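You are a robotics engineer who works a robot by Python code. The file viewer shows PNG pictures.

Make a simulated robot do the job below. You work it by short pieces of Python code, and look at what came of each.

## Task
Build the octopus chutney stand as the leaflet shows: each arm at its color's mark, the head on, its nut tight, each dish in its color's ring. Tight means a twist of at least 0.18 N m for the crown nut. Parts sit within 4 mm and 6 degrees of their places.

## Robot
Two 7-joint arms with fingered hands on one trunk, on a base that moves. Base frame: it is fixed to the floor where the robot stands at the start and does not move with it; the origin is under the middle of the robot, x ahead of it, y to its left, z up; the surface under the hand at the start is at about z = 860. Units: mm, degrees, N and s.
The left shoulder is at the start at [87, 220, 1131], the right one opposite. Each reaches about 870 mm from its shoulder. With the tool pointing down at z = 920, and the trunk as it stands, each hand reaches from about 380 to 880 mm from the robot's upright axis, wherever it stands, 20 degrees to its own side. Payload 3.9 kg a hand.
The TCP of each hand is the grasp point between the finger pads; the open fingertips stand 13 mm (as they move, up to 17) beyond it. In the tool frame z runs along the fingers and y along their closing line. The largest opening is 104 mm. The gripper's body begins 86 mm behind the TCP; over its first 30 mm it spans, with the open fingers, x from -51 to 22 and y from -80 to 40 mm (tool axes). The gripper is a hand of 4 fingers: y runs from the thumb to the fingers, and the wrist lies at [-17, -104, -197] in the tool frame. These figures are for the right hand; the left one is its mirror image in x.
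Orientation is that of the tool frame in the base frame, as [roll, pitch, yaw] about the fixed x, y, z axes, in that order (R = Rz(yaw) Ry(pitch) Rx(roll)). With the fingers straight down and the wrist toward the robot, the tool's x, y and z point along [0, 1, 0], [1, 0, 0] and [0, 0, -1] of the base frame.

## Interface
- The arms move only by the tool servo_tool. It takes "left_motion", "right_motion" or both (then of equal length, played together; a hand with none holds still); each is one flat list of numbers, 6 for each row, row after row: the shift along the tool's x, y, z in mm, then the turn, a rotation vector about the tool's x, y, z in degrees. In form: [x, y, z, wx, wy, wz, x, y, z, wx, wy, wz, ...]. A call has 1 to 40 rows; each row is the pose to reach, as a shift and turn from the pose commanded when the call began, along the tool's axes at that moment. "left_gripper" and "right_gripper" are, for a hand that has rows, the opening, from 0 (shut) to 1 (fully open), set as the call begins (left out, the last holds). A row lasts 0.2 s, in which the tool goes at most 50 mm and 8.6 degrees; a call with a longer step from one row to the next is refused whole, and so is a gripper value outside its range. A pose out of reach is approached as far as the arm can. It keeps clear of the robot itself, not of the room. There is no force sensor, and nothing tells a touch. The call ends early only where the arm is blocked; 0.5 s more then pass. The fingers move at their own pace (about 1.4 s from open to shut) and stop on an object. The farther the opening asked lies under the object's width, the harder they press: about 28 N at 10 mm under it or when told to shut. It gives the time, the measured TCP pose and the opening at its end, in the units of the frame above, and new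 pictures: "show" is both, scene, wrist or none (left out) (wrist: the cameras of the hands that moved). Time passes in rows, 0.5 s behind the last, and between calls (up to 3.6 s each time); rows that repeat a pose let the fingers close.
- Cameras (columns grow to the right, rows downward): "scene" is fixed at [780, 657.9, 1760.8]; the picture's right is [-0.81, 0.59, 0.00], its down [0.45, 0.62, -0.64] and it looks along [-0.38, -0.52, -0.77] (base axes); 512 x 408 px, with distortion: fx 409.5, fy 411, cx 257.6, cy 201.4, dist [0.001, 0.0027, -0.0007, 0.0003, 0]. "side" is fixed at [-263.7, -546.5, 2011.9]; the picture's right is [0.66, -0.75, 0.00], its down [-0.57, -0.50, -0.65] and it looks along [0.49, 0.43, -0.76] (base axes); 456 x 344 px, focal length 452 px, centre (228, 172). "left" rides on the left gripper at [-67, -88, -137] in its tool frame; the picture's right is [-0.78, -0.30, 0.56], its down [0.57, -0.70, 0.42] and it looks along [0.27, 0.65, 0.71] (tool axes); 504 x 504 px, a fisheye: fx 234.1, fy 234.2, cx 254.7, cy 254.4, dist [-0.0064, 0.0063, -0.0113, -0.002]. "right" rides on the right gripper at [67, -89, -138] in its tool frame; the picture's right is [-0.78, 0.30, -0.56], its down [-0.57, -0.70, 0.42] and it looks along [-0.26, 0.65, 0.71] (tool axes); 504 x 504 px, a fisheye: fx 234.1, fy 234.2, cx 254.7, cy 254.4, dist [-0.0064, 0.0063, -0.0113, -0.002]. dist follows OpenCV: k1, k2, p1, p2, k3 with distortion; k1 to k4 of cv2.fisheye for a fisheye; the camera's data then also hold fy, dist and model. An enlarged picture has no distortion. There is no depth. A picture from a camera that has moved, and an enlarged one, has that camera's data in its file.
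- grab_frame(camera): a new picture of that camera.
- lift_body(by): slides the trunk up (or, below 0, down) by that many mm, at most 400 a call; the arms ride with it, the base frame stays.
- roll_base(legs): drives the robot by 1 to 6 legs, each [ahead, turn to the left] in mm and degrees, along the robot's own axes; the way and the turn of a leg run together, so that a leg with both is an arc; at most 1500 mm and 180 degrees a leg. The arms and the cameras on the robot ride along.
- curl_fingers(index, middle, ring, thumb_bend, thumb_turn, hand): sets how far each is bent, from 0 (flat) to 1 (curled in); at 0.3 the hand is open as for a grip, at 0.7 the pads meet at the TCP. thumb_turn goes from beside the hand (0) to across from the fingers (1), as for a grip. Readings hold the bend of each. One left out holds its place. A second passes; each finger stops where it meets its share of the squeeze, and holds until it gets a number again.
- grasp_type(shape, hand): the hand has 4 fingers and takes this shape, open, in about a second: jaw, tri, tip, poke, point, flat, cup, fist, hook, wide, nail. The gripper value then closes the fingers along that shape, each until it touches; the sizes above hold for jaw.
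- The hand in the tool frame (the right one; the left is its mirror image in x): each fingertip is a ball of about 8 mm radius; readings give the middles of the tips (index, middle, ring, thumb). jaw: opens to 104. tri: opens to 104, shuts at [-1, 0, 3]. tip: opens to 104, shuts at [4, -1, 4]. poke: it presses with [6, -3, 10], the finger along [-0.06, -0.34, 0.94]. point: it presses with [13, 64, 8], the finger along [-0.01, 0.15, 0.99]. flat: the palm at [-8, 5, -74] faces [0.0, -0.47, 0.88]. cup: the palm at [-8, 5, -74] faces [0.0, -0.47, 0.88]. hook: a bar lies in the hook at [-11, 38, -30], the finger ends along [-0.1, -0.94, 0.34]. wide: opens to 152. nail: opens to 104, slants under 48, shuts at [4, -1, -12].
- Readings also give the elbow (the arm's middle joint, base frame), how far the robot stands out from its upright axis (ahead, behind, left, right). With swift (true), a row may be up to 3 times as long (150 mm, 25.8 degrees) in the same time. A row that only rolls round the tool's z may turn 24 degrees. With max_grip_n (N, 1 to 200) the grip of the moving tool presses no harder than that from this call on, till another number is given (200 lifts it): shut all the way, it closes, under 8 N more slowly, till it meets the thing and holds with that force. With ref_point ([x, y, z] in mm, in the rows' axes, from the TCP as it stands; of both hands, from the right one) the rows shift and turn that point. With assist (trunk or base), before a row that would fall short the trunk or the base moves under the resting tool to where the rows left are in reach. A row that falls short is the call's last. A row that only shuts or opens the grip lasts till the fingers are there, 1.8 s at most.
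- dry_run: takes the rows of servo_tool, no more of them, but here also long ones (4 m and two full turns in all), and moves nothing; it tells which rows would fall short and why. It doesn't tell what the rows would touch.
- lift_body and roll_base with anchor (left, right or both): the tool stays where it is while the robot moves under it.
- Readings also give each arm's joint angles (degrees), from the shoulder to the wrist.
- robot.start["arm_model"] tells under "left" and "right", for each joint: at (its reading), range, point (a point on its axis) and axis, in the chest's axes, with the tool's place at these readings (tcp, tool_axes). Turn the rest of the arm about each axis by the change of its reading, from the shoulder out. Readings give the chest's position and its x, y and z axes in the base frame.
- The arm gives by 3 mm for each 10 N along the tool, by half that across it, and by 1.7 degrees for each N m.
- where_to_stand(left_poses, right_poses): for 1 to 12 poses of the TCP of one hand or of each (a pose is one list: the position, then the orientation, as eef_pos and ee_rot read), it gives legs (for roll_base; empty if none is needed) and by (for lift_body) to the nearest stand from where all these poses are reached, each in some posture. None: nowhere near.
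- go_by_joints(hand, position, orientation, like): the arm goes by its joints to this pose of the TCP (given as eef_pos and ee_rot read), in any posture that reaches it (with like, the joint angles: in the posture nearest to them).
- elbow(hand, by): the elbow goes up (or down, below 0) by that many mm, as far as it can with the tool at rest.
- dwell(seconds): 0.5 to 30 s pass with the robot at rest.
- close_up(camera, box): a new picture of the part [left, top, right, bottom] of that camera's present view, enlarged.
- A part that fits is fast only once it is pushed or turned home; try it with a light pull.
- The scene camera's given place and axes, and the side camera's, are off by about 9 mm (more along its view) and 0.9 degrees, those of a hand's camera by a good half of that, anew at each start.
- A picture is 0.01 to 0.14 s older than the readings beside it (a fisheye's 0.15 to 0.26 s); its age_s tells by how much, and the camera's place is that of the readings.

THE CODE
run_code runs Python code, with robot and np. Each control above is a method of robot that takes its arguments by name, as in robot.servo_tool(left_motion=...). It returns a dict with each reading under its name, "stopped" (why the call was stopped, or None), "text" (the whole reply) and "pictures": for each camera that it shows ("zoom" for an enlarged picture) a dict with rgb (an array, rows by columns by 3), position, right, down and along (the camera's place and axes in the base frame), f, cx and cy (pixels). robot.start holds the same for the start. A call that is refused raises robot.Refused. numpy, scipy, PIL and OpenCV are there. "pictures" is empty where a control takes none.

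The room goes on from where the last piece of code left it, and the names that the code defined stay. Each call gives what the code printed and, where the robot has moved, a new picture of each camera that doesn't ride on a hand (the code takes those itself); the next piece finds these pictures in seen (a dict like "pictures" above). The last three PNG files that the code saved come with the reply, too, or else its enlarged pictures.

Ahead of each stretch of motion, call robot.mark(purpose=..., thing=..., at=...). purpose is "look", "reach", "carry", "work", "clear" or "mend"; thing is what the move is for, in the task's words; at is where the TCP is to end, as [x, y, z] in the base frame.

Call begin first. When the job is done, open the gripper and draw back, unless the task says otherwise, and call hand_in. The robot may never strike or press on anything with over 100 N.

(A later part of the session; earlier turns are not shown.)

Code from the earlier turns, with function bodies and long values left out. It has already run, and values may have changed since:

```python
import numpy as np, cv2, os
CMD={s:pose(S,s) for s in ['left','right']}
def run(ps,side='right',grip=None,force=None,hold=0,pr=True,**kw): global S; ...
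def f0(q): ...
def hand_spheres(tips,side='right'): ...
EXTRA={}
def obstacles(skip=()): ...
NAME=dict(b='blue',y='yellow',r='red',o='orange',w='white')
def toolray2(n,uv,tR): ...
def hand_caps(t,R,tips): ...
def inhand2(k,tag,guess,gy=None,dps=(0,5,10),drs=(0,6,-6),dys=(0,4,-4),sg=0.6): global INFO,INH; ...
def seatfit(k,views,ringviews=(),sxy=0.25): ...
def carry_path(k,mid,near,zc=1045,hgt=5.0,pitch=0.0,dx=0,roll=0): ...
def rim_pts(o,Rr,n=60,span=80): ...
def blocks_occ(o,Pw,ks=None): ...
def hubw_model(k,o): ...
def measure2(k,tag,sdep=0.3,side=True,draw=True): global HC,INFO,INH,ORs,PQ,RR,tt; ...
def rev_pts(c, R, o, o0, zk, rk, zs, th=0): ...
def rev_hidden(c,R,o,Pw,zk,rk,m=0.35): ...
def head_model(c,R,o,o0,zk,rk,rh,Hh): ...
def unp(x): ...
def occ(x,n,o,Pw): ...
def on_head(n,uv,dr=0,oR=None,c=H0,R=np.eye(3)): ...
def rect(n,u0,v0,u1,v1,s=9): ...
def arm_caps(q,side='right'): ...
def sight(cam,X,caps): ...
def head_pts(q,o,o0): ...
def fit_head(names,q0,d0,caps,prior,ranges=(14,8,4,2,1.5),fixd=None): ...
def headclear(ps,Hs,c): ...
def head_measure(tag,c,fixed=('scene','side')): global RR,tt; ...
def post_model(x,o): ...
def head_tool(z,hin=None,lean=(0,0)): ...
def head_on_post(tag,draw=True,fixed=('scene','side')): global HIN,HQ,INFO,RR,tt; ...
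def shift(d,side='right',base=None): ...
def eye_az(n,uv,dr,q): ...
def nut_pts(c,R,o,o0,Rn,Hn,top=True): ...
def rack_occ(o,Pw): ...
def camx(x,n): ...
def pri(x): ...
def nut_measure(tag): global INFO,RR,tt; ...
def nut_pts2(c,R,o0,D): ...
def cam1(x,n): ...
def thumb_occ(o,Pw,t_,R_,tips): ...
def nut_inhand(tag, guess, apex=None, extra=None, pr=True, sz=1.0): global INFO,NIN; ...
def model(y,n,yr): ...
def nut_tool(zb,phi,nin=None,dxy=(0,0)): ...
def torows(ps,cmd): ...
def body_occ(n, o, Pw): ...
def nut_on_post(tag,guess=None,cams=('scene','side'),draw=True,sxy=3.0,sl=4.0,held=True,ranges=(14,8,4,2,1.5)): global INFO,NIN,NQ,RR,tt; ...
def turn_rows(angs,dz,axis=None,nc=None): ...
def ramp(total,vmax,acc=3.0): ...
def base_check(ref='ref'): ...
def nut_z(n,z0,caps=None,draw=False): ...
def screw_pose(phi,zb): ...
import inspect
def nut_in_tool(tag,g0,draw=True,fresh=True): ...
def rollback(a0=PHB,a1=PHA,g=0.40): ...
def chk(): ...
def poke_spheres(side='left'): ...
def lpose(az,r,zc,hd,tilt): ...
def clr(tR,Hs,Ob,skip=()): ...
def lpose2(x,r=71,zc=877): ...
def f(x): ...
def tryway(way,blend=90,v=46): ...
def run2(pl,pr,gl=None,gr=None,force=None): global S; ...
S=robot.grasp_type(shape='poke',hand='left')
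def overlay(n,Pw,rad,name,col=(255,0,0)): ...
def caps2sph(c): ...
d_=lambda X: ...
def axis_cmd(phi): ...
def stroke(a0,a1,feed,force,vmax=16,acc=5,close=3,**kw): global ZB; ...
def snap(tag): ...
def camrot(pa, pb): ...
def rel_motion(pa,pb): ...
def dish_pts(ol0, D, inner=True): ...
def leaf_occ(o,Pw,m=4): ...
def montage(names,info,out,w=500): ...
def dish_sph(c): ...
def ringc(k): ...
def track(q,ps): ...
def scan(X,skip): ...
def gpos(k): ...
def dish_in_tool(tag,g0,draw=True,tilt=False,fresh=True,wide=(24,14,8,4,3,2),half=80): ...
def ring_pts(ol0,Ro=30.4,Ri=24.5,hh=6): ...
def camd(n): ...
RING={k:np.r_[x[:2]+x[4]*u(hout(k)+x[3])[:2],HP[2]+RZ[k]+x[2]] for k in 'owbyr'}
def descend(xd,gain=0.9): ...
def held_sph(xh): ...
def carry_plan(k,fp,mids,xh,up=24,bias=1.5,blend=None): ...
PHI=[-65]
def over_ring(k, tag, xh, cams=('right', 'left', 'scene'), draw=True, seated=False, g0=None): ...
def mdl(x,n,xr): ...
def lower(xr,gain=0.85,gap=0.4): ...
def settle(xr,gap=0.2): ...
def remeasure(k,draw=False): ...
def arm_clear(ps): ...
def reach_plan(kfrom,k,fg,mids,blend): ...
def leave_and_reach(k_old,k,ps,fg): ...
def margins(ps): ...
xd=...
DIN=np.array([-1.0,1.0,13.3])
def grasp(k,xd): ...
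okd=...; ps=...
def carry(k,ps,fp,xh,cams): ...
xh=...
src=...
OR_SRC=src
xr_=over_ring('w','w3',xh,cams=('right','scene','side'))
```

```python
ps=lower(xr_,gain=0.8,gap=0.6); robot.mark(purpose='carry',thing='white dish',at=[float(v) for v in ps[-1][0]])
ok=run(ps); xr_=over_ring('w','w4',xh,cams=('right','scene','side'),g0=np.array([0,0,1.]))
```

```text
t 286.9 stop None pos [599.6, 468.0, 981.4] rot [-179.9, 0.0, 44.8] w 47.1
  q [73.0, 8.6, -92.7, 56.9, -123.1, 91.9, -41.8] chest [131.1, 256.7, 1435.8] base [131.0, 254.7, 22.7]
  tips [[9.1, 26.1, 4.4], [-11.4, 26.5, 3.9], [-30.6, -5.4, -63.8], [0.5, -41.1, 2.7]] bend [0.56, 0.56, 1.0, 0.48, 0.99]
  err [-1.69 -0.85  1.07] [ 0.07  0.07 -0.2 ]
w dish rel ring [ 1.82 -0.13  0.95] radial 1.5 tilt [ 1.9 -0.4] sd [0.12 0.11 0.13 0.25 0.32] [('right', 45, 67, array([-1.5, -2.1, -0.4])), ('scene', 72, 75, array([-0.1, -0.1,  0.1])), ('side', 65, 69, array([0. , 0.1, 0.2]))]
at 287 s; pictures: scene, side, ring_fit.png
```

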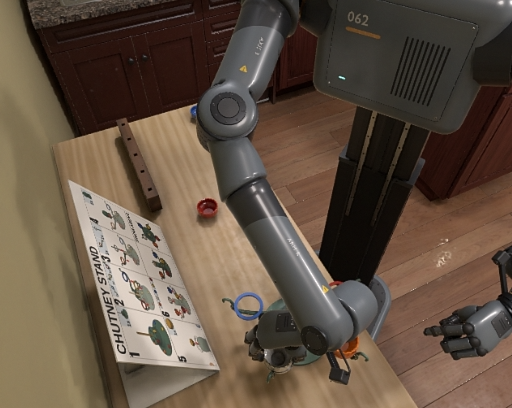

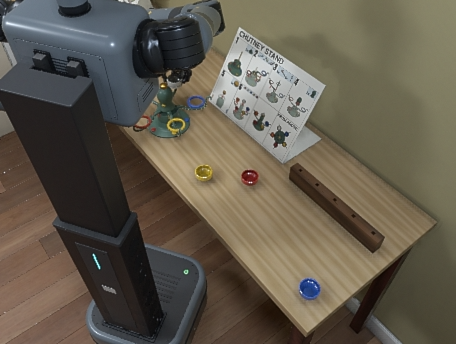

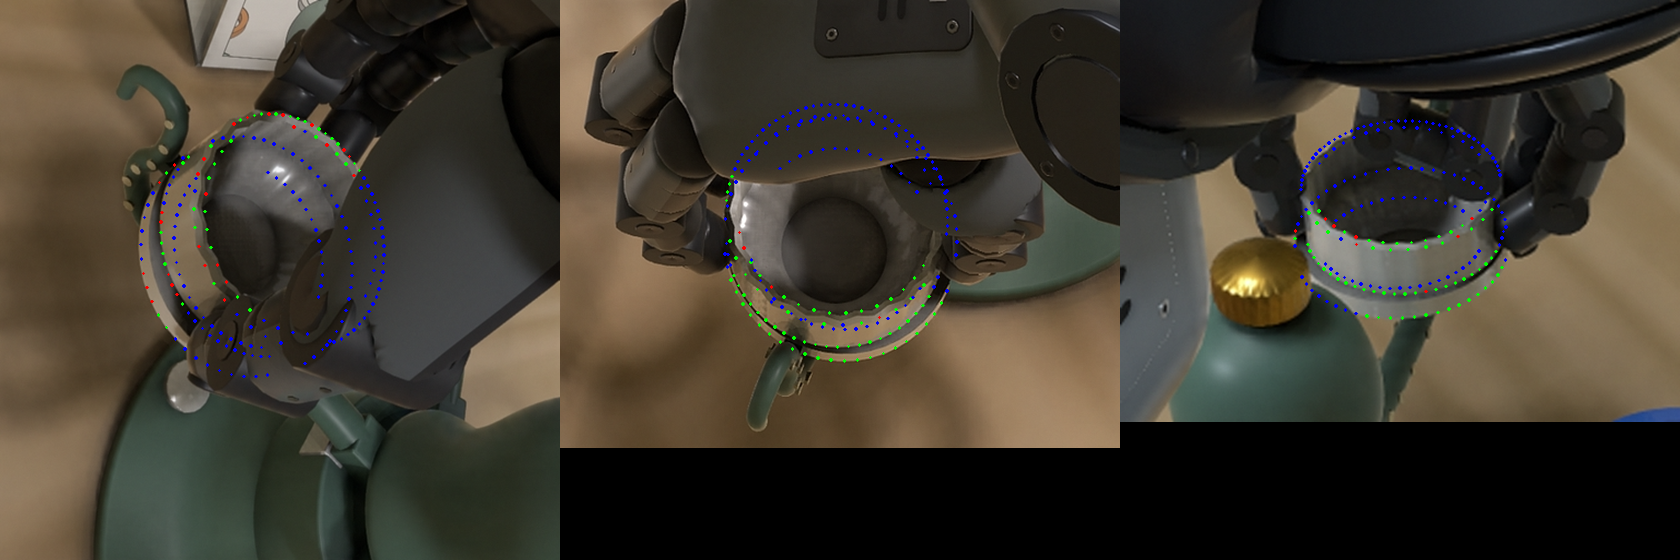

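```python
INRING=['o','w']; EXTRA['dish w']=dish_sph(RING['w']); remeasure('b')
ps,okd=reach_plan('w','b',-135,lambda tc,X:[(*tc[:2],1055,-45),(545,250,1060,-80),(330,-300,990,-132),(*X[:2],975,-135)],[0,45,150,60,30,0]); mg=margins(ps); print(mg)
if okd and min(mg)>=7:
    ok=leave_and_reach('w','b',ps,-135)
    xd=dish_in_tool('b1',[-1.5,1.5,53.1])
    xs=over_ring('w','w6',xh,cams=('side','scene'),seated=True)
```

```text
b now [ 288.57 -354.85] moved [-0.04 -0.12] [('d_side', 84)]
{'stand o': (43.1, 0, array([  0., -61., -12.])), 'stand w': (11.4, 0, array([  0., -49.,   2.])), 'head': (38.5, 4, array([  0., -49.,   2.])), 'dish w': (3.2, 0, array([  0., -49.,   2.])), 'dish o': (41.5, 0, array([  0., -61., -12.])), 'dish b': (10.2, 25, array([  0., -49.,   2.])), 'nut': (32.0, 4, array([  0., -61., -12.]))}
arm clearance 189 q [-14.  92. -83.  77. -94.  27. -25.]
26 every row is in reach
right fingertips at the last pose, as now bent (base frame): [[277.0, -380.0, 884.0], [263.0, -365.0, 884.0], [271.0, -330.0, 952.0], [318.0, -326.0, 885.0]]
[30, 30, 29, 28, 28, 27, 27, 27, 26, 25, 21, 16, 13, 12, 11, 13, 16, 20, 26, 31, 33, 36, 41, 45, 47]
t 294.0 stop None pos [290.1, -354.8, 927.4] rot [-179.7, -0.3, -44.9] w 81.0
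  q [16.8, 98.1, -120.8, 83.9, -87.2, 19.7, -25.4] chest [131.4, 256.4, 1436.1] base [131.0, 254.7, 22.7]
  tips [[10.6, 48.0, 4.1], [-11.1, 47.5, 3.8], [-30.1, -6.8, -54.2], [0.7, -49.0, 2.9]] bend [0.39, 0.39, 0.95, 0.39, 0.99]
  err [ 1.49 -0.07 -0.3 ] [ 0.   -0.42  0.1 ]
dish in tool [-3.93  0.8  54.88  0.05  0.06] sd [0.18 0.27 0.49 0.27 0.27] inl 96 of 96
w dish rel ring [ 1.16 -0.09 -0.18] radial 1.0 tilt [ 0.2 -0.4] sd [0.12 0.12 0.17 0.37 0.39] [('side', 24, 24, array([0.1, 0.1, 0.1])), ('scene', 121, 144, array([-0.1, -0.1,  0. ]))]
at 294 s; pictures: scene, side, b1_dr_fit.png, ring_fit.png
```

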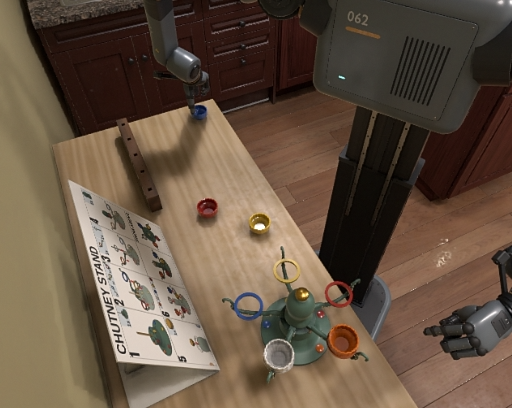

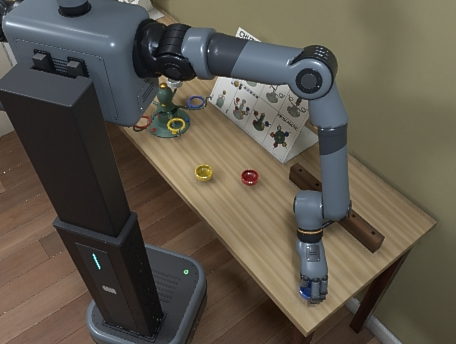

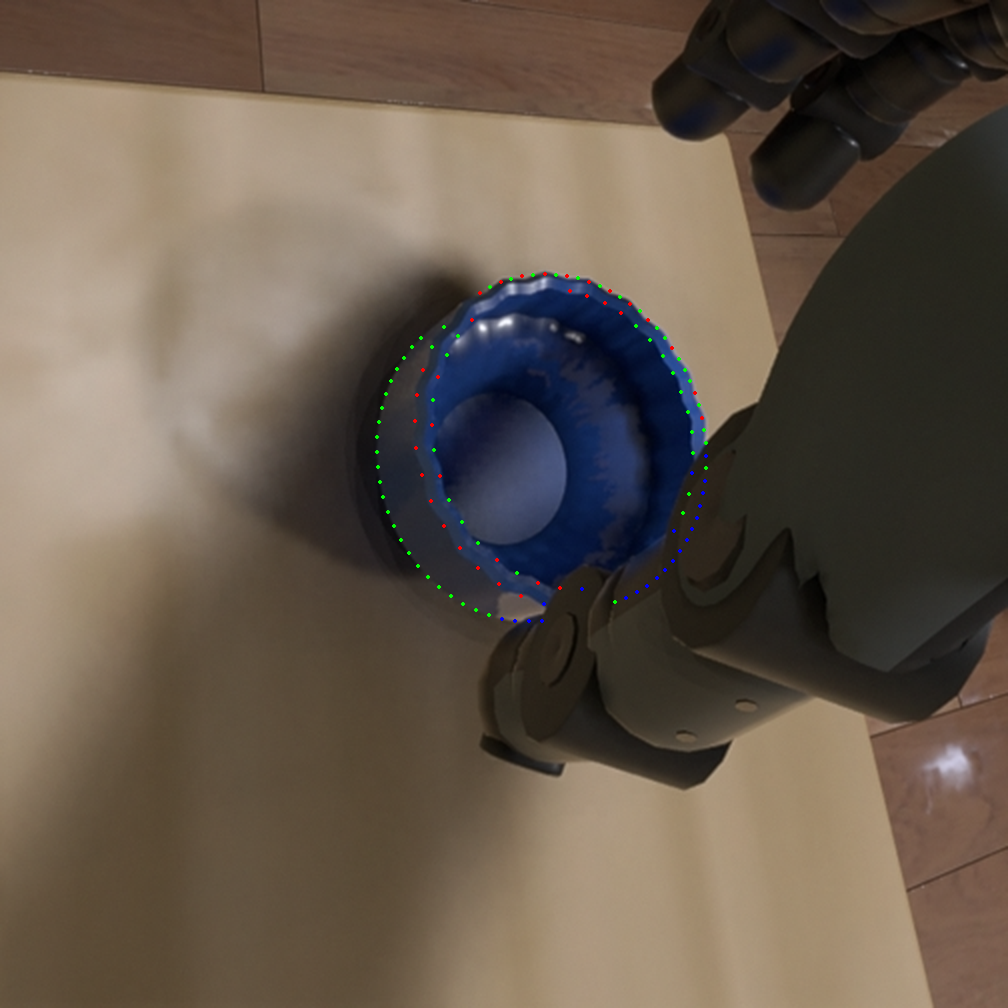

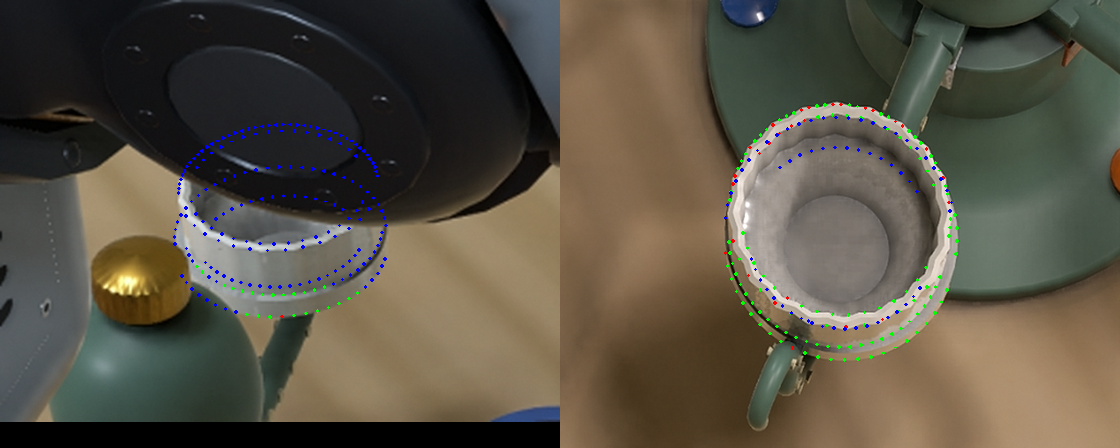

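```python
xh=grasp('b',xd)
ps,okd=carry_plan('b',-130,lambda tc,T:[(*tc[:2],965,-135),(*(T[:2]+[-25,-90]),1035,-130),(*T[:2],1030,-130)],xh,bias=0.5,blend=[0,60,80,25,0]); mg=margins(ps); print(mg); arm_clear(ps)
if okd and min(mg)>=7 and 44<S['right_gripper_width']<54 and np.abs(xh[3:]).max()<3:
    ok,xh,xr_=carry('b',ps,-130,xh,('right','scene','side'))
```

```text
t 297.0 stop None pos [286.7, -352.8, 886.6] rot [-179.8, -0.3, -44.9] w 49.6
  q [13.8, 89.8, -119.9, 76.9, -84.5, 18.4, -24.2] chest [131.4, 256.4, 1436.1] base [131.0, 254.7, 22.7]
  tips [[10.3, 32.5, 4.1], [-11.0, 32.5, 4.4], [-30.1, -7.7, -56.1], [-0.1, -35.4, 2.8]] bend [0.51, 0.51, 0.97, 0.5, 1.0]
  err [-0.17 -0.07  0.48] [-0.07 -0.35  0.1 ]
dish in tool [ 0.42 -0.37 12.12  0.47 -0.02] sd [0.24 0.67 0.86 0.61 0.55] inl 71 of 74
{'stand b': (11.6, 20, array([24., -0.,  8.])), 'head': (42.2, 20, array([-33.,  17., -33.]))}
23 every row is in reach
right fingertips at the last pose, as now bent (base frame): [[562.0, 317.0, 968.0], [546.0, 331.0, 968.0], [557.0, 373.0, 1028.0], [598.0, 375.0, 969.0]]
[53, 49, 43, 37, 36, 31, 27, 24, 22, 21, 21, 23, 26, 29, 29, 28, 28, 27, 26, 24, 25, 25]
arm clearance 168 q [  74.   27. -103.   62.  -73.   90.   18.]
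t 301.9 stop None pos [576.0, 348.4, 995.5] rot [-179.9, 0.1, -39.8] w 48.9
  q [65.0, 27.2, -87.5, 60.8, -86.5, 98.1, 18.9] chest [131.6, 256.5, 1436.1] base [131.0, 254.7, 22.6]
  tips [[9.9, 31.6, 3.5], [-10.8, 31.0, 3.5], [-30.1, -5.0, -63.9], [-0.1, -35.4, 2.8]] bend [0.51, 0.52, 1.0, 0.51, 1.0]
  err [ 0.84 -0.24  0.27] [0.14 0.01 0.2 ]
dish in tool [ 0.61  0.81 12.46  0.17 -0.54] sd [0.24 0.67 0.85 0.61 0.56] inl 71 of 73
b dish rel ring [-0.9  -0.43 27.13] radial -0.4 tilt [0.5 0.2] sd [0.14 0.17 0.19 0.42 0.23] [('right', 98, 107, array([-0. ,  0.1,  3.2])), ('scene', 0, 0, array([0., 0., 0.])), ('side', 73, 77, array([ 0.1, -0. ,  0. ]))]
at 302 s; pictures: scene, side, b2_dr_fit.png, ring_fit.png
```

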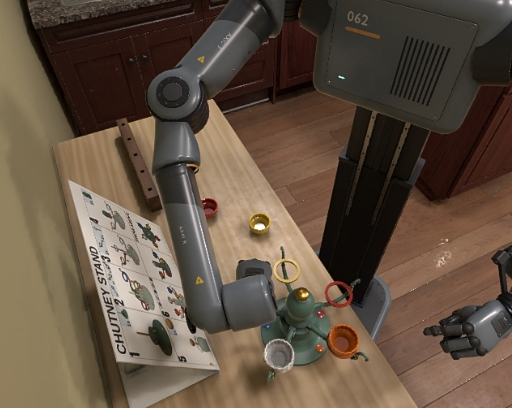

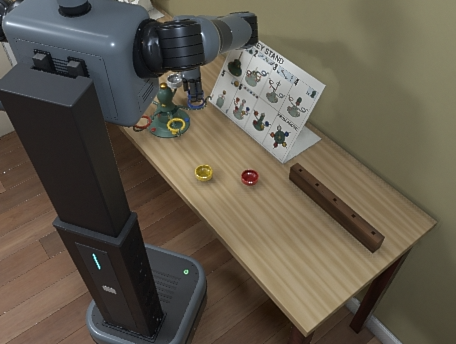

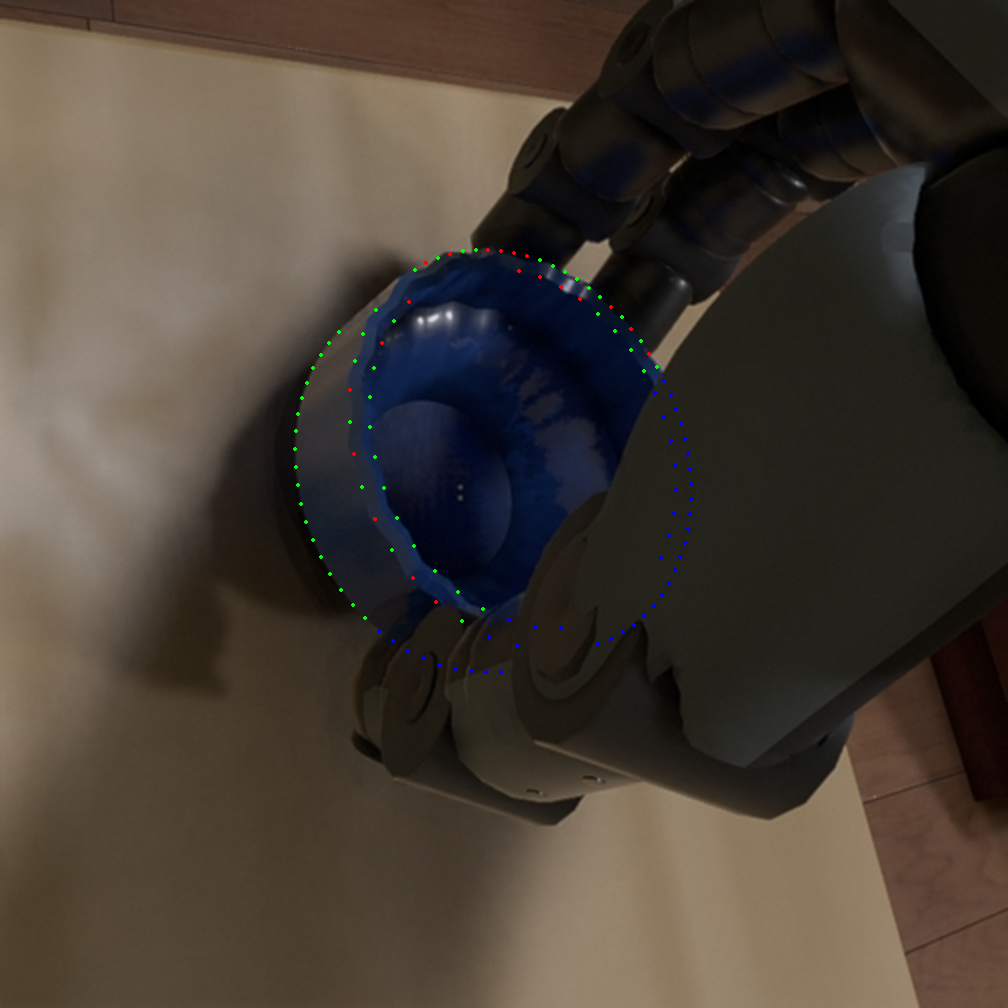

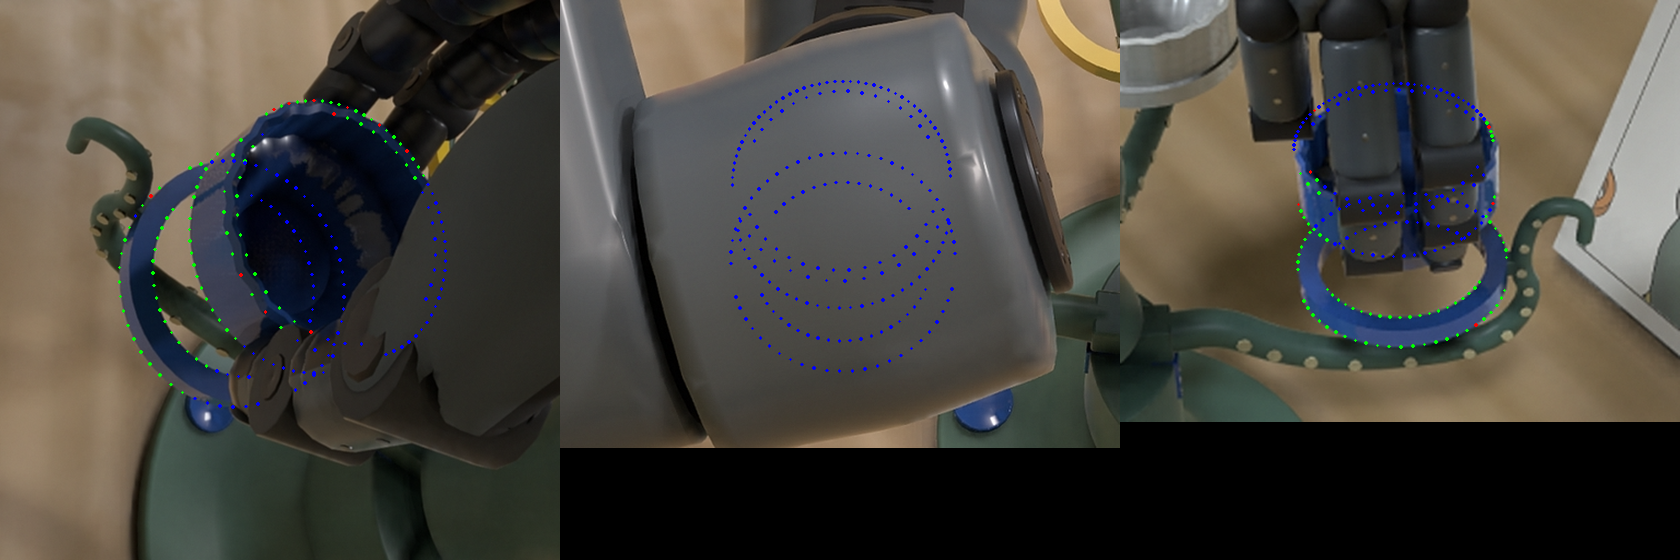

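```python
ps=lower(xr_,gain=0.6,gap=0.3); robot.mark(purpose='carry',thing='blue dish',at=[float(v) for v in ps[-1][0]])
ok=run(ps); xr_=over_ring('b','b4',xh,cams=('right','side','left'),g0=np.array([0,0,1.]))
```

```text
t 303.1 stop None pos [575.2, 348.7, 969.1] rot [-179.8, 0.1, -39.9] w 48.9
  q [63.3, 24.4, -88.6, 56.1, -87.6, 96.0, 16.9] chest [131.1, 256.5, 1436.2] base [131.0, 254.7, 22.6]
  tips [[9.9, 31.6, 3.5], [-10.8, 31.0, 3.5], [-30.1, -5.0, -63.9], [-0.1, -35.4, 2.8]] bend [0.51, 0.52, 1.0, 0.51, 1.0]
  err [-0.5 -0.2  0.7] [ 0.22 -0.05  0.1 ]
b dish rel ring [-3.92 -2.28  0.66] radial -1.3 tilt [-3.   3.7] sd [0.16 0.19 0.14 0.37 0.26] [('right', 70, 92, array([ 3.5,  1.4, 12.1])), ('side', 30, 38, array([ 0., -0., -0.])), ('left', 38, 48, array([ 4.3, -0.8, -0.7]))]
at 303 s; pictures: scene, side, ring_fit.png
```

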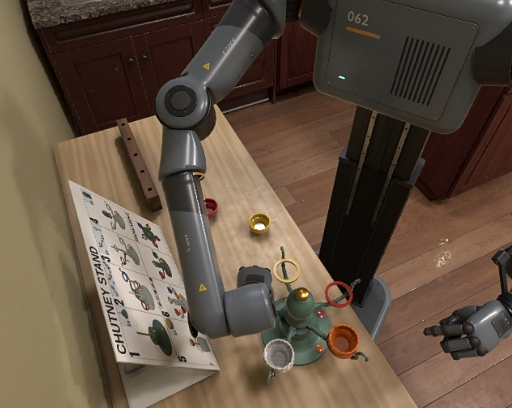

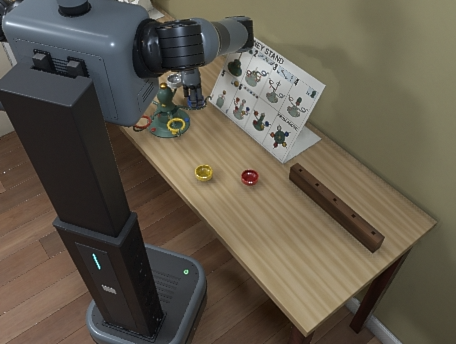

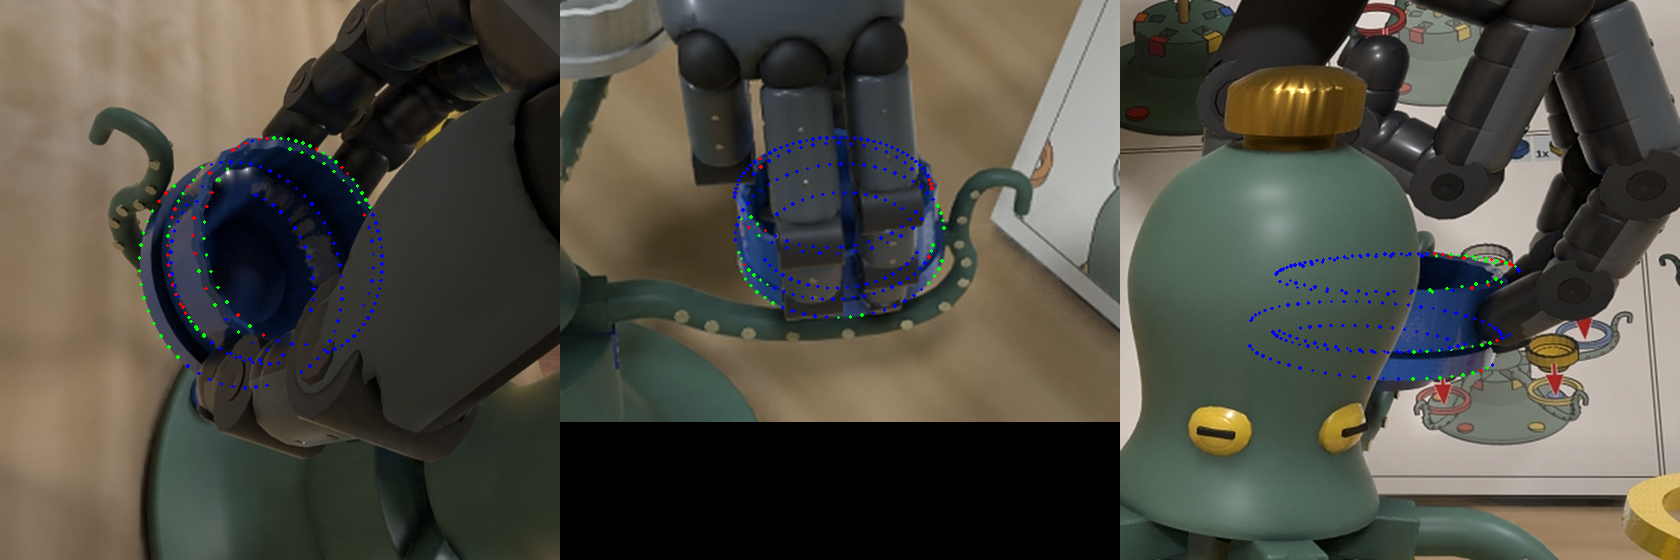

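```python
src=OR_SRC.replace("lambda x:(x-g)/sg,(12","pri,(12").replace("    best=None; ir=","""    nom=tc+Rc@xh[:3]-C; ir=[i for i,v in enumerate(views) if v.endswith('right')]
    if not seated:
        g[:3]=nom+[-1,-0.5,2.5]; sg[3:5]=0.5
        for i in ir: g[5+3*i:8+3*i]=g[:3]-nom
    pri=lambda x:np.r_[(x-g)/sg,np.concatenate([(x[:3]-nom-x[5+3*i:8+3*i])/0.25 for i in ir]) if ir and not seated else []]
    best=None; ir=""")
exec(src); OR_SRC2=src
xh=dish_in_tool('b5',xh,tilt=True,wide=(8,4,3,2),draw=False)
xr_=over_ring('b','b4',xh,cams=('right','side','left'))
```

```text
dish in tool [ 0.64  0.61 12.22  0.26 -0.64] sd [0.24 0.66 0.84 0.62 0.57] inl 71 of 73
b dish rel ring [-1.09 -0.85 -0.1 ] radial -0.2 tilt [ 0.2 -0. ] sd [0.11 0.15 0.12 0.25 0.17] [('right', 80, 89, array([-0.9, -0.4,  2.9])), ('side', 34, 39, array([ 0.1, -0.1,  0. ])), ('left', 36, 40, array([ 3.2, -0.9, -0.1]))]
at 303 s; pictures: ring_fit.png
```

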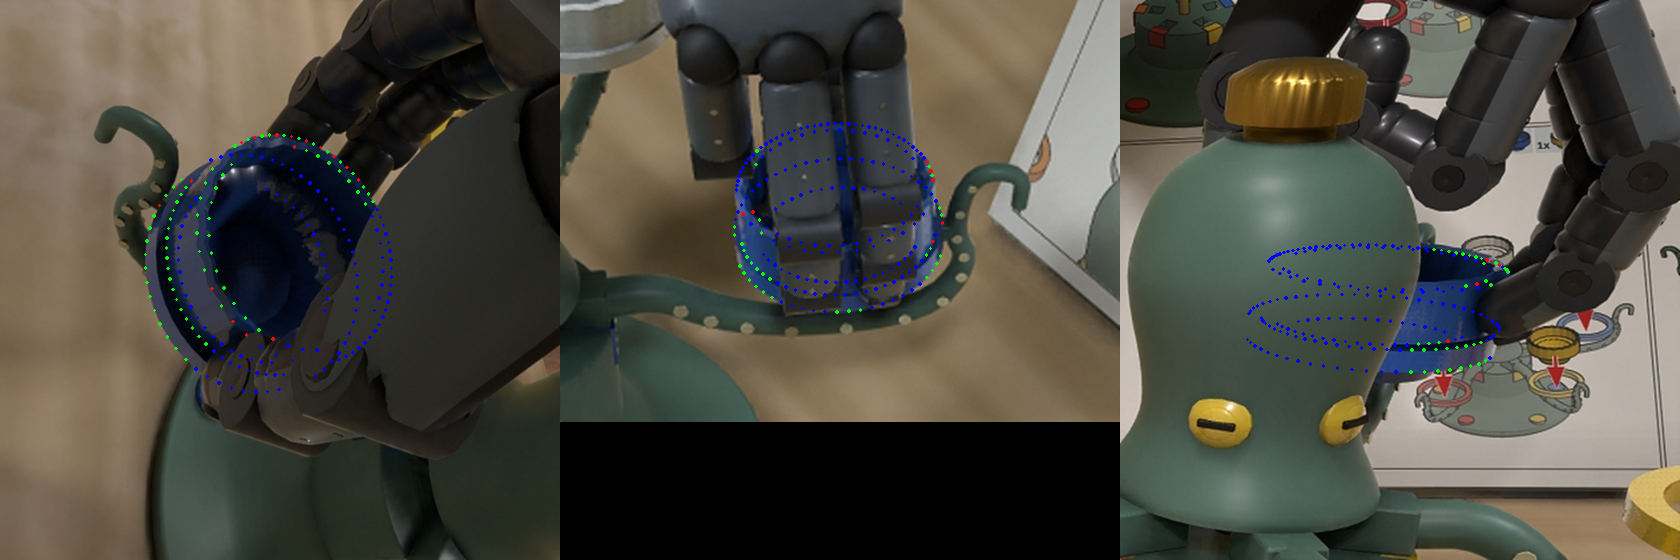

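```python
INRING=['o','w','b']; EXTRA['dish b']=dish_sph(RING['b']); remeasure('y')
ps,okd=reach_plan('b','y',-170,lambda tc,X:[(*tc[:2],1030,-130),(*(X[:2]+[25,25]),1005,-167),(*X[:2],965,-170)],[0,35,45,20,0]); mg=margins(ps); print(mg)
if okd and min(mg)>=7:
    ok=leave_and_reach('b','y',ps,-170)
    xd=dish_in_tool('y1',[-1.5,1.5,54.5])
    xs=over_ring('b','b6',xh,cams=('side','scene'),seated=True)
```

```text
y now [396.91 144.01] moved [0.09 0.14] [('d_side', 96)]
{'stand b': (16.6, 0, array([  0., -49.,   2.])), 'stand w': (41.9, 0, array([  0., -61., -12.])), 'head': (38.1, 0, array([-33.,  17., -33.])), 'dish y': (10.7, 11, array([  0., -49.,   2.])), 'dish w': (40.4, 0, array([  0., -61., -12.])), 'dish b': (11.8, 0, array([  0., -49.,   2.]))}
arm clearance 160 q [ 30.  61. -85.  98. -93.  66.  50.]
12 every row is in reach
right fingertips at the last pose, as now bent (base frame): [[367.0, 128.0, 884.0], [364.0, 149.0, 884.0], [397.0, 174.0, 952.0], [431.0, 150.0, 885.0]]
[24, 24, 26, 30, 33, 36, 35, 31, 33, 37, 39]
t 307.1 stop None pos [397.6, 142.1, 928.3] rot [-180.0, -0.3, -79.8] w 81.9
  q [36.1, 66.1, -89.0, 105.0, -89.7, 65.6, 52.7] chest [131.1, 256.2, 1436.1] base [131.0, 254.7, 22.7]
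  tips [[10.7, 48.3, 3.8], [-10.7, 48.4, 4.3], [-30.3, -6.7, -53.6], [0.0, -50.1, 3.5]] bend [0.39, 0.39, 0.95, 0.38, 0.99]
  err [ 0.78 -1.77  0.6 ] [-0.3  -0.05  0.2 ]
dish in tool [-2.37  0.59 54.75  0.09  0.07] sd [0.18 0.26 0.48 0.26 0.26] inl 101 of 102
b dish rel ring [-0.84 -0.57 -0.34] radial -0.2 tilt [ 0.  -0.2] sd [0.09 0.09 0.11 0.25 0.25] [('side', 74, 87, array([ 0.1, -0. ,  0. ])), ('scene', 132, 144, array([-0. , -0.2,  0.1]))]
at 307 s; pictures: scene, side, y1_dr_fit.png, ring_fit.png
```

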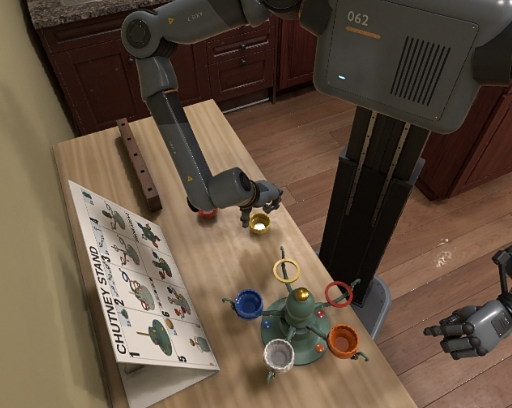

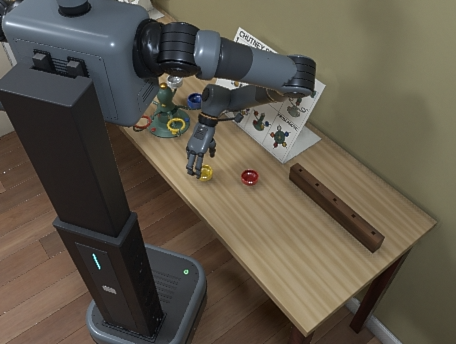

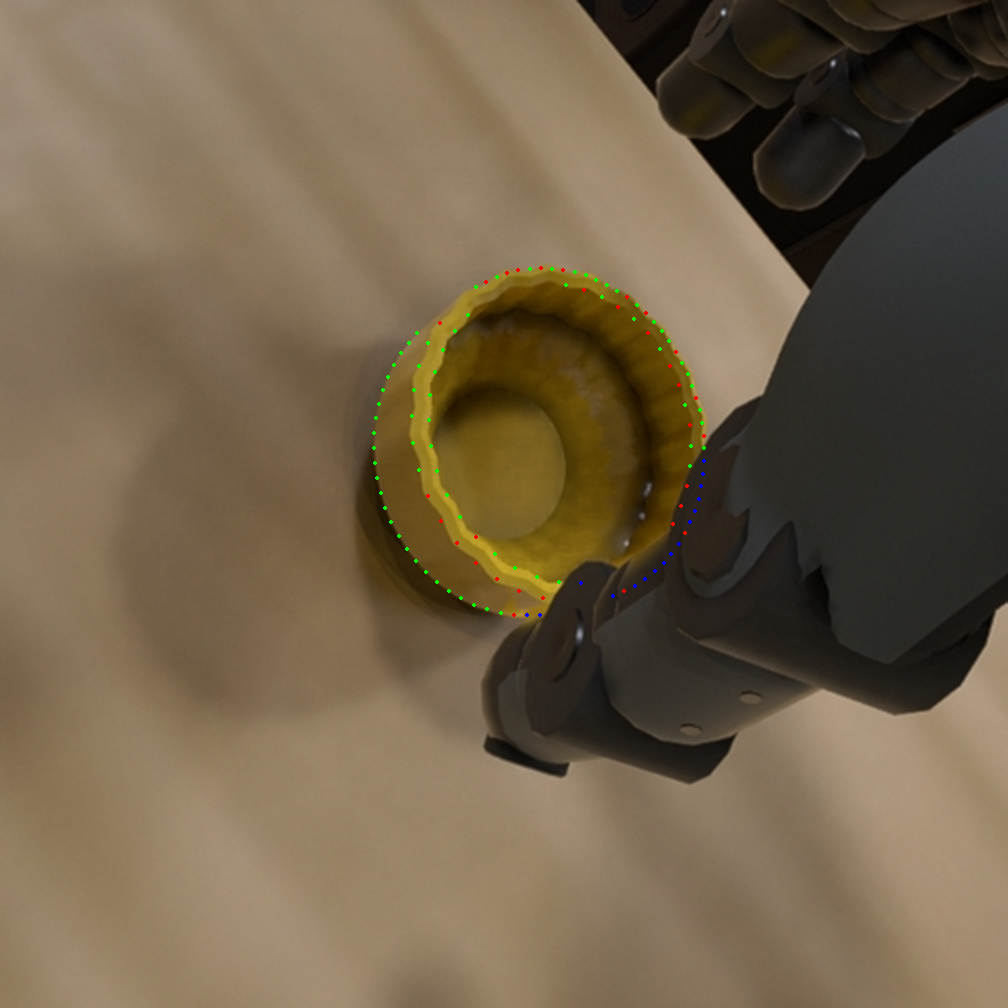

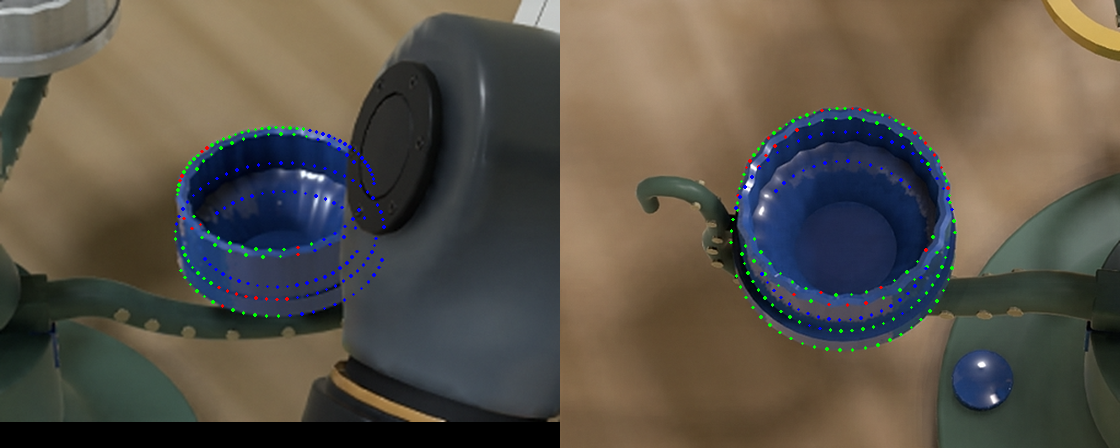

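```python
xh=grasp('y',xd)
ps,okd=carry_plan('y',-198,lambda tc,T:[(*tc[:2],965,-172),(*(T[:2]+[-28,-85]),1025,-190),(*T[:2],1022,-198)],xh,bias=0.5,blend=[0,50,45,25,0]); mg=margins(ps); print(mg)
Hh=np.r_[hand_spheres(S['right_fingertips']),held_sph(xh)]; Oy={'y':obstacles(())['stand y']}; cl=[round(clr(p_,Hh,Oy)['y']) for p_ in ps]; print(cl)
if okd and min(mg)>=7 and min(cl)>=9 and 44<S['right_gripper_width']<54 and np.abs(xh[3:]).max()<3:
    ok,xh,xr_=carry('y',ps,-198,xh,('right','left','side'))
```

```text
t 310.5 stop None pos [398.1, 144.4, 887.9] rot [-180.0, -0.4, -79.8] w 47.9
  q [34.9, 60.8, -91.0, 97.1, -89.9, 62.9, 49.8] chest [131.3, 256.5, 1435.6] base [131.0, 254.7, 22.7]
  tips [[10.3, 29.9, 3.9], [-10.5, 30.3, 4.6], [-30.1, -6.8, -59.7], [0.9, -35.8, 2.5]] bend [0.53, 0.53, 0.99, 0.5, 1.0]
  err [ 1.14 -0.75  1.65] [-0.39 -0.07  0.2 ]
dish in tool [-0.5  -0.15 12.27  0.63 -0.19] sd [0.26 0.72 0.93 0.64 0.57] inl 71 of 71
{'stand y': (11.8, 8, array([23., -0.,  8.])), 'head': (41.9, 8, array([-32.,  11., -37.]))}
11 every row is in reach
right fingertips at the last pose, as now bent (base frame): [[422.0, 324.0, 957.0], [428.0, 344.0, 957.0], [469.0, 351.0, 1021.0], [488.0, 313.0, 958.0]]
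[45, 40, 35, 31, 31, 34, 39, 44, 48, 49]
[93, 92, 92, 74, 45, 26, 22, 25, 17, 12]
t 313.1 stop None pos [451.1, 326.6, 986.4] rot [-179.7, 0.0, -108.1] w 47.9
  q [45.7, 49.9, -80.3, 95.3, -78.3, 62.5, 81.8] chest [131.5, 256.9, 1435.6] base [131.0, 254.7, 22.6]
  tips [[10.3, 29.9, 3.9], [-10.5, 30.3, 4.6], [-30.1, -5.8, -63.8], [0.9, -35.8, 2.5]] bend [0.53, 0.53, 1.0, 0.5, 1.0]
  err [-2.29  2.06  1.76] [-0.09 -0.29 -0.1 ]
dish in tool [-0.51 -0.9  12.27  0.29  0.07] sd [0.26 0.72 0.92 0.65 0.57] inl 71 of 71
y dish rel ring [-1.48  0.22 26.9 ] radial 0.4 tilt [-0.1 -0.7] sd [0.08 0.08 0.08 0.13 0.14] [('right', 95, 104, array([-2.5, -0. ,  2.9])), ('left', 127, 136, array([ 1.1, -0.8,  0.9])), ('side', 138, 148, array([-0.,  0.,  0.]))]
at 313 s; pictures: scene, side, y2_dr_fit.png, ring_fit.png
```

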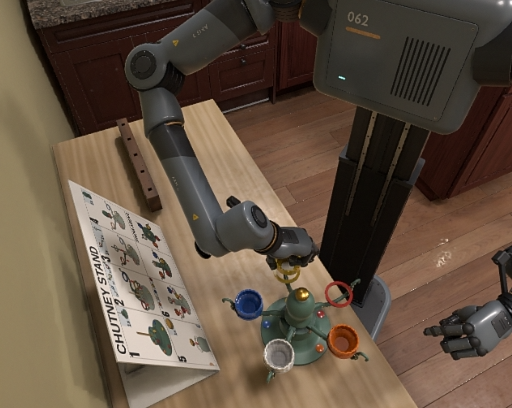

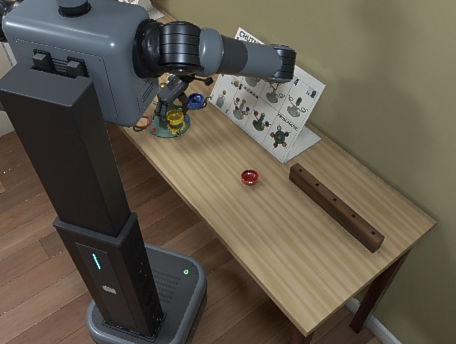

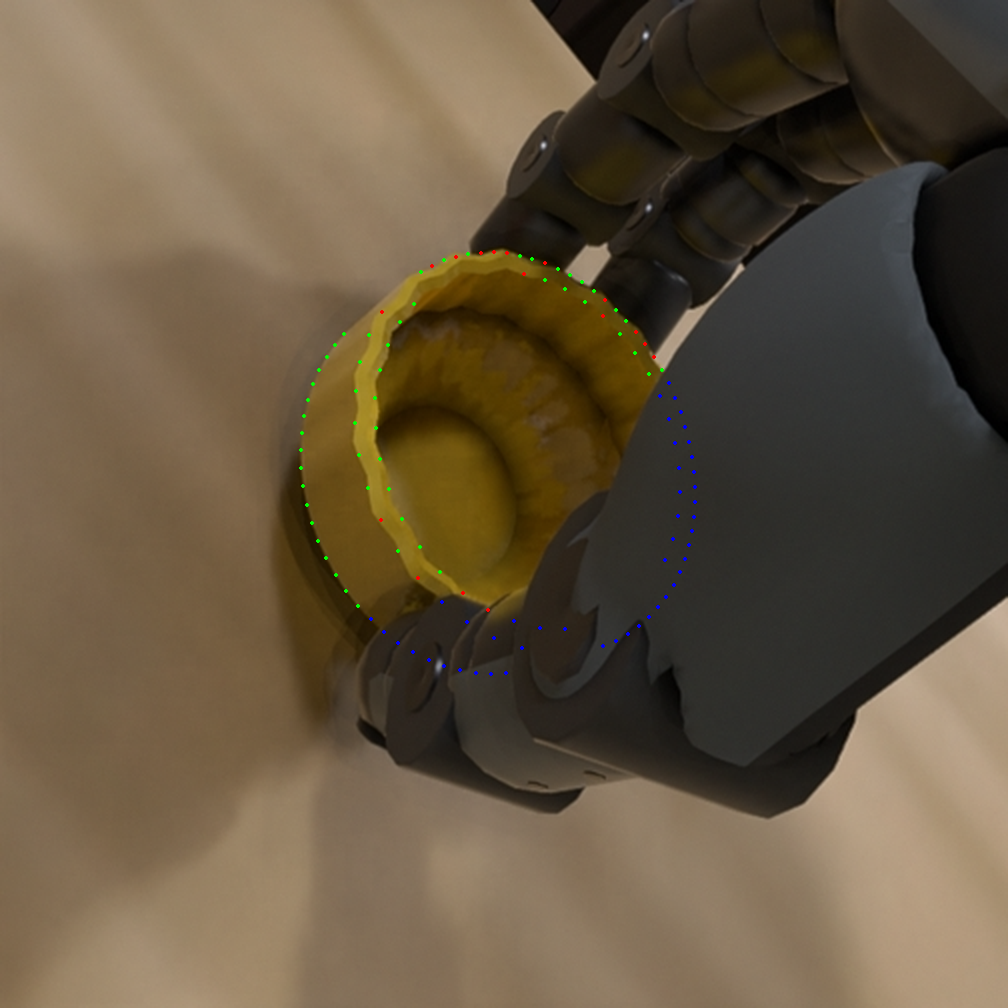

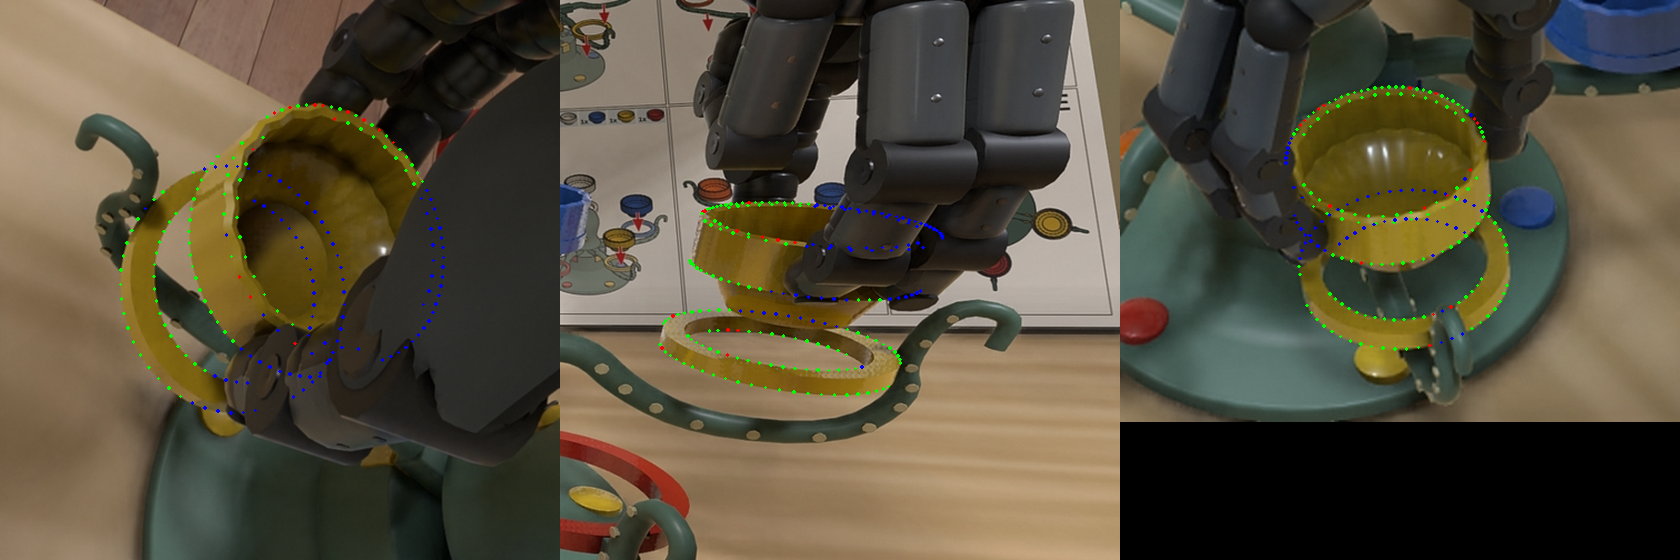

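```python
ps=lower(xr_,gain=0.65,gap=0.3); robot.mark(purpose='carry',thing='yellow dish',at=[float(v) for v in ps[-1][0]])
ok=run(ps); xr_=over_ring('y','y4',xh,cams=('right','left','side'))
```

```text
t 314.6 stop None pos [453.8, 323.8, 959.9] rot [-179.8, 0.0, -108.1] w 47.9
  q [44.0, 47.8, -81.1, 90.6, -78.5, 61.5, 78.3] chest [130.2, 256.4, 1436.5] base [131.0, 254.7, 22.7]
  tips [[10.3, 29.9, 3.9], [-10.5, 30.3, 4.6], [-30.1, -5.8, -63.8], [0.9, -35.8, 2.5]] bend [0.53, 0.53, 1.0, 0.5, 1.0]
  err [-0.55 -0.6   1.87] [-0.06 -0.19 -0.1 ]
y dish rel ring [ 1.62 -1.54 -0.1 ] radial 0.7 tilt [-0.4 -0.5] sd [0.14 0.12 0.14 0.14 0.15] [('right', 65, 81, array([-0.3, -1.6,  2.5])), ('left', 74, 78, array([0.4, 0.1, 0.7])), ('side', 97, 119, array([-0.1,  0.1,  0. ]))]
at 315 s; pictures: scene, side, ring_fit.png
```

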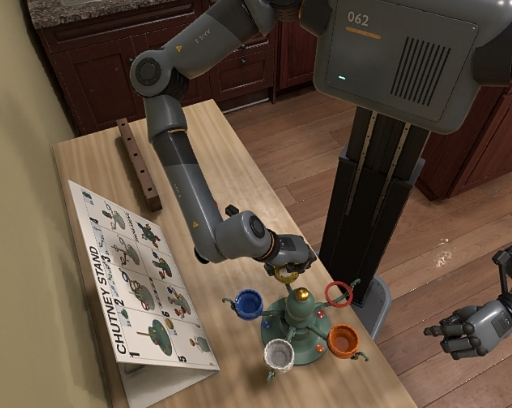

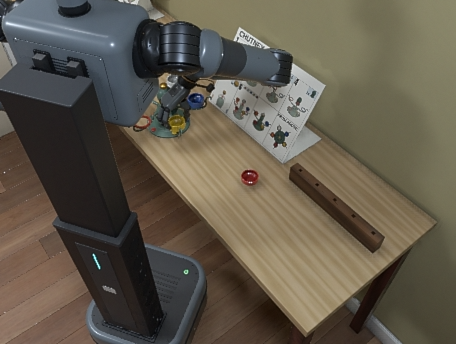

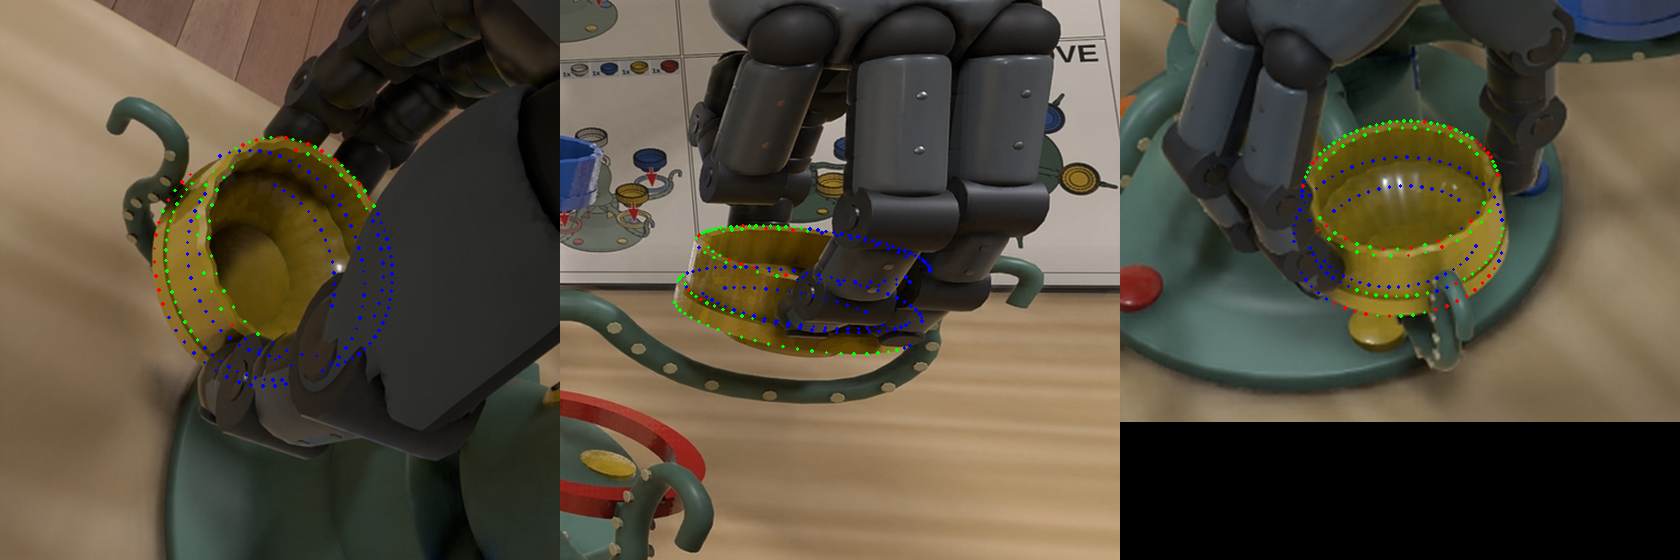

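```python
INRING=['o','w','b','y']; EXTRA['dish y']=dish_sph(RING['y']); remeasure('r')
ps,okd=reach_plan('y','r',-215,lambda tc,X:[(*tc[:2],1022,-198),(*(X[:2]+[-3,45]),1000,-213),(*X[:2],965,-215)],[0,30,50,20,0]); mg=margins(ps); print(mg)
if okd and min(mg)>=7:
    ok=leave_and_reach('y','r',ps,-215)
    xd=dish_in_tool('r1',[-1.5,1.5,54.5])
    xs=over_ring('y','y6',xh,cams=('side','scene','left'),seated=True)
```

```text
r now [482.35  17.94] moved [-0.02  0.  ] [('d_side', 88)]
{'stand b': (39.0, 0, array([  0., -61., -12.])), 'stand y': (16.0, 0, array([-11.,  48.,   4.])), 'head': (37.9, 0, array([-32.,  -2., -45.])), 'dish r': (10.2, 12, array([  0., -49.,   2.])), 'dish y': (11.7, 0, array([10., 48.,  4.])), 'dish b': (37.0, 0, array([  0., -61., -12.]))}
arm clearance 90 q [  7.  79. -66.  86. -60.  54.  38.]
13 every row is in reach
right fingertips at the last pose, as now bent (base frame): [[452.0, 27.0, 884.0], [464.0, 44.0, 884.0], [504.0, 40.0, 952.0], [512.0, -3.0, 885.0]]
[52, 48, 42, 38, 35, 34, 34, 35, 39, 44, 48, 50]
t 318.7 stop None pos [481.3, 18.7, 927.3] rot [179.8, 0.0, -124.8] w 83.5
  q [16.8, 87.8, -77.9, 94.8, -53.2, 51.3, 36.9] chest [130.5, 256.2, 1436.0] base [131.0, 254.7, 22.7]
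  tips [[11.2, 48.2, 4.0], [-10.7, 49.0, 4.5], [-30.0, -6.8, -54.2], [-0.2, -50.0, 3.4]] bend [0.39, 0.38, 0.95, 0.38, 0.99]
  err [-1.06  0.76 -0.4 ] [0.11 0.16 0.2 ]
dish in tool [-0.71  1.78 55.46  0.14  0.09] sd [0.17 0.24 0.45 0.26 0.26] inl 106 of 108
y dish rel ring [ 1.72 -1.04 -0.5 ] radial 0.2 tilt [-0.  0.] sd [0.08 0.08 0.08 0.13 0.13] [('side', 116, 135, array([-0. , -0. , -0.1])), ('scene', 107, 132, array([-0.1, -0.1,  0.1])), ('left', 131, 164, array([ 0.6,  0.3, -1.9]))]
at 319 s; pictures: scene, side, r1_dr_fit.png, ring_fit.png
```

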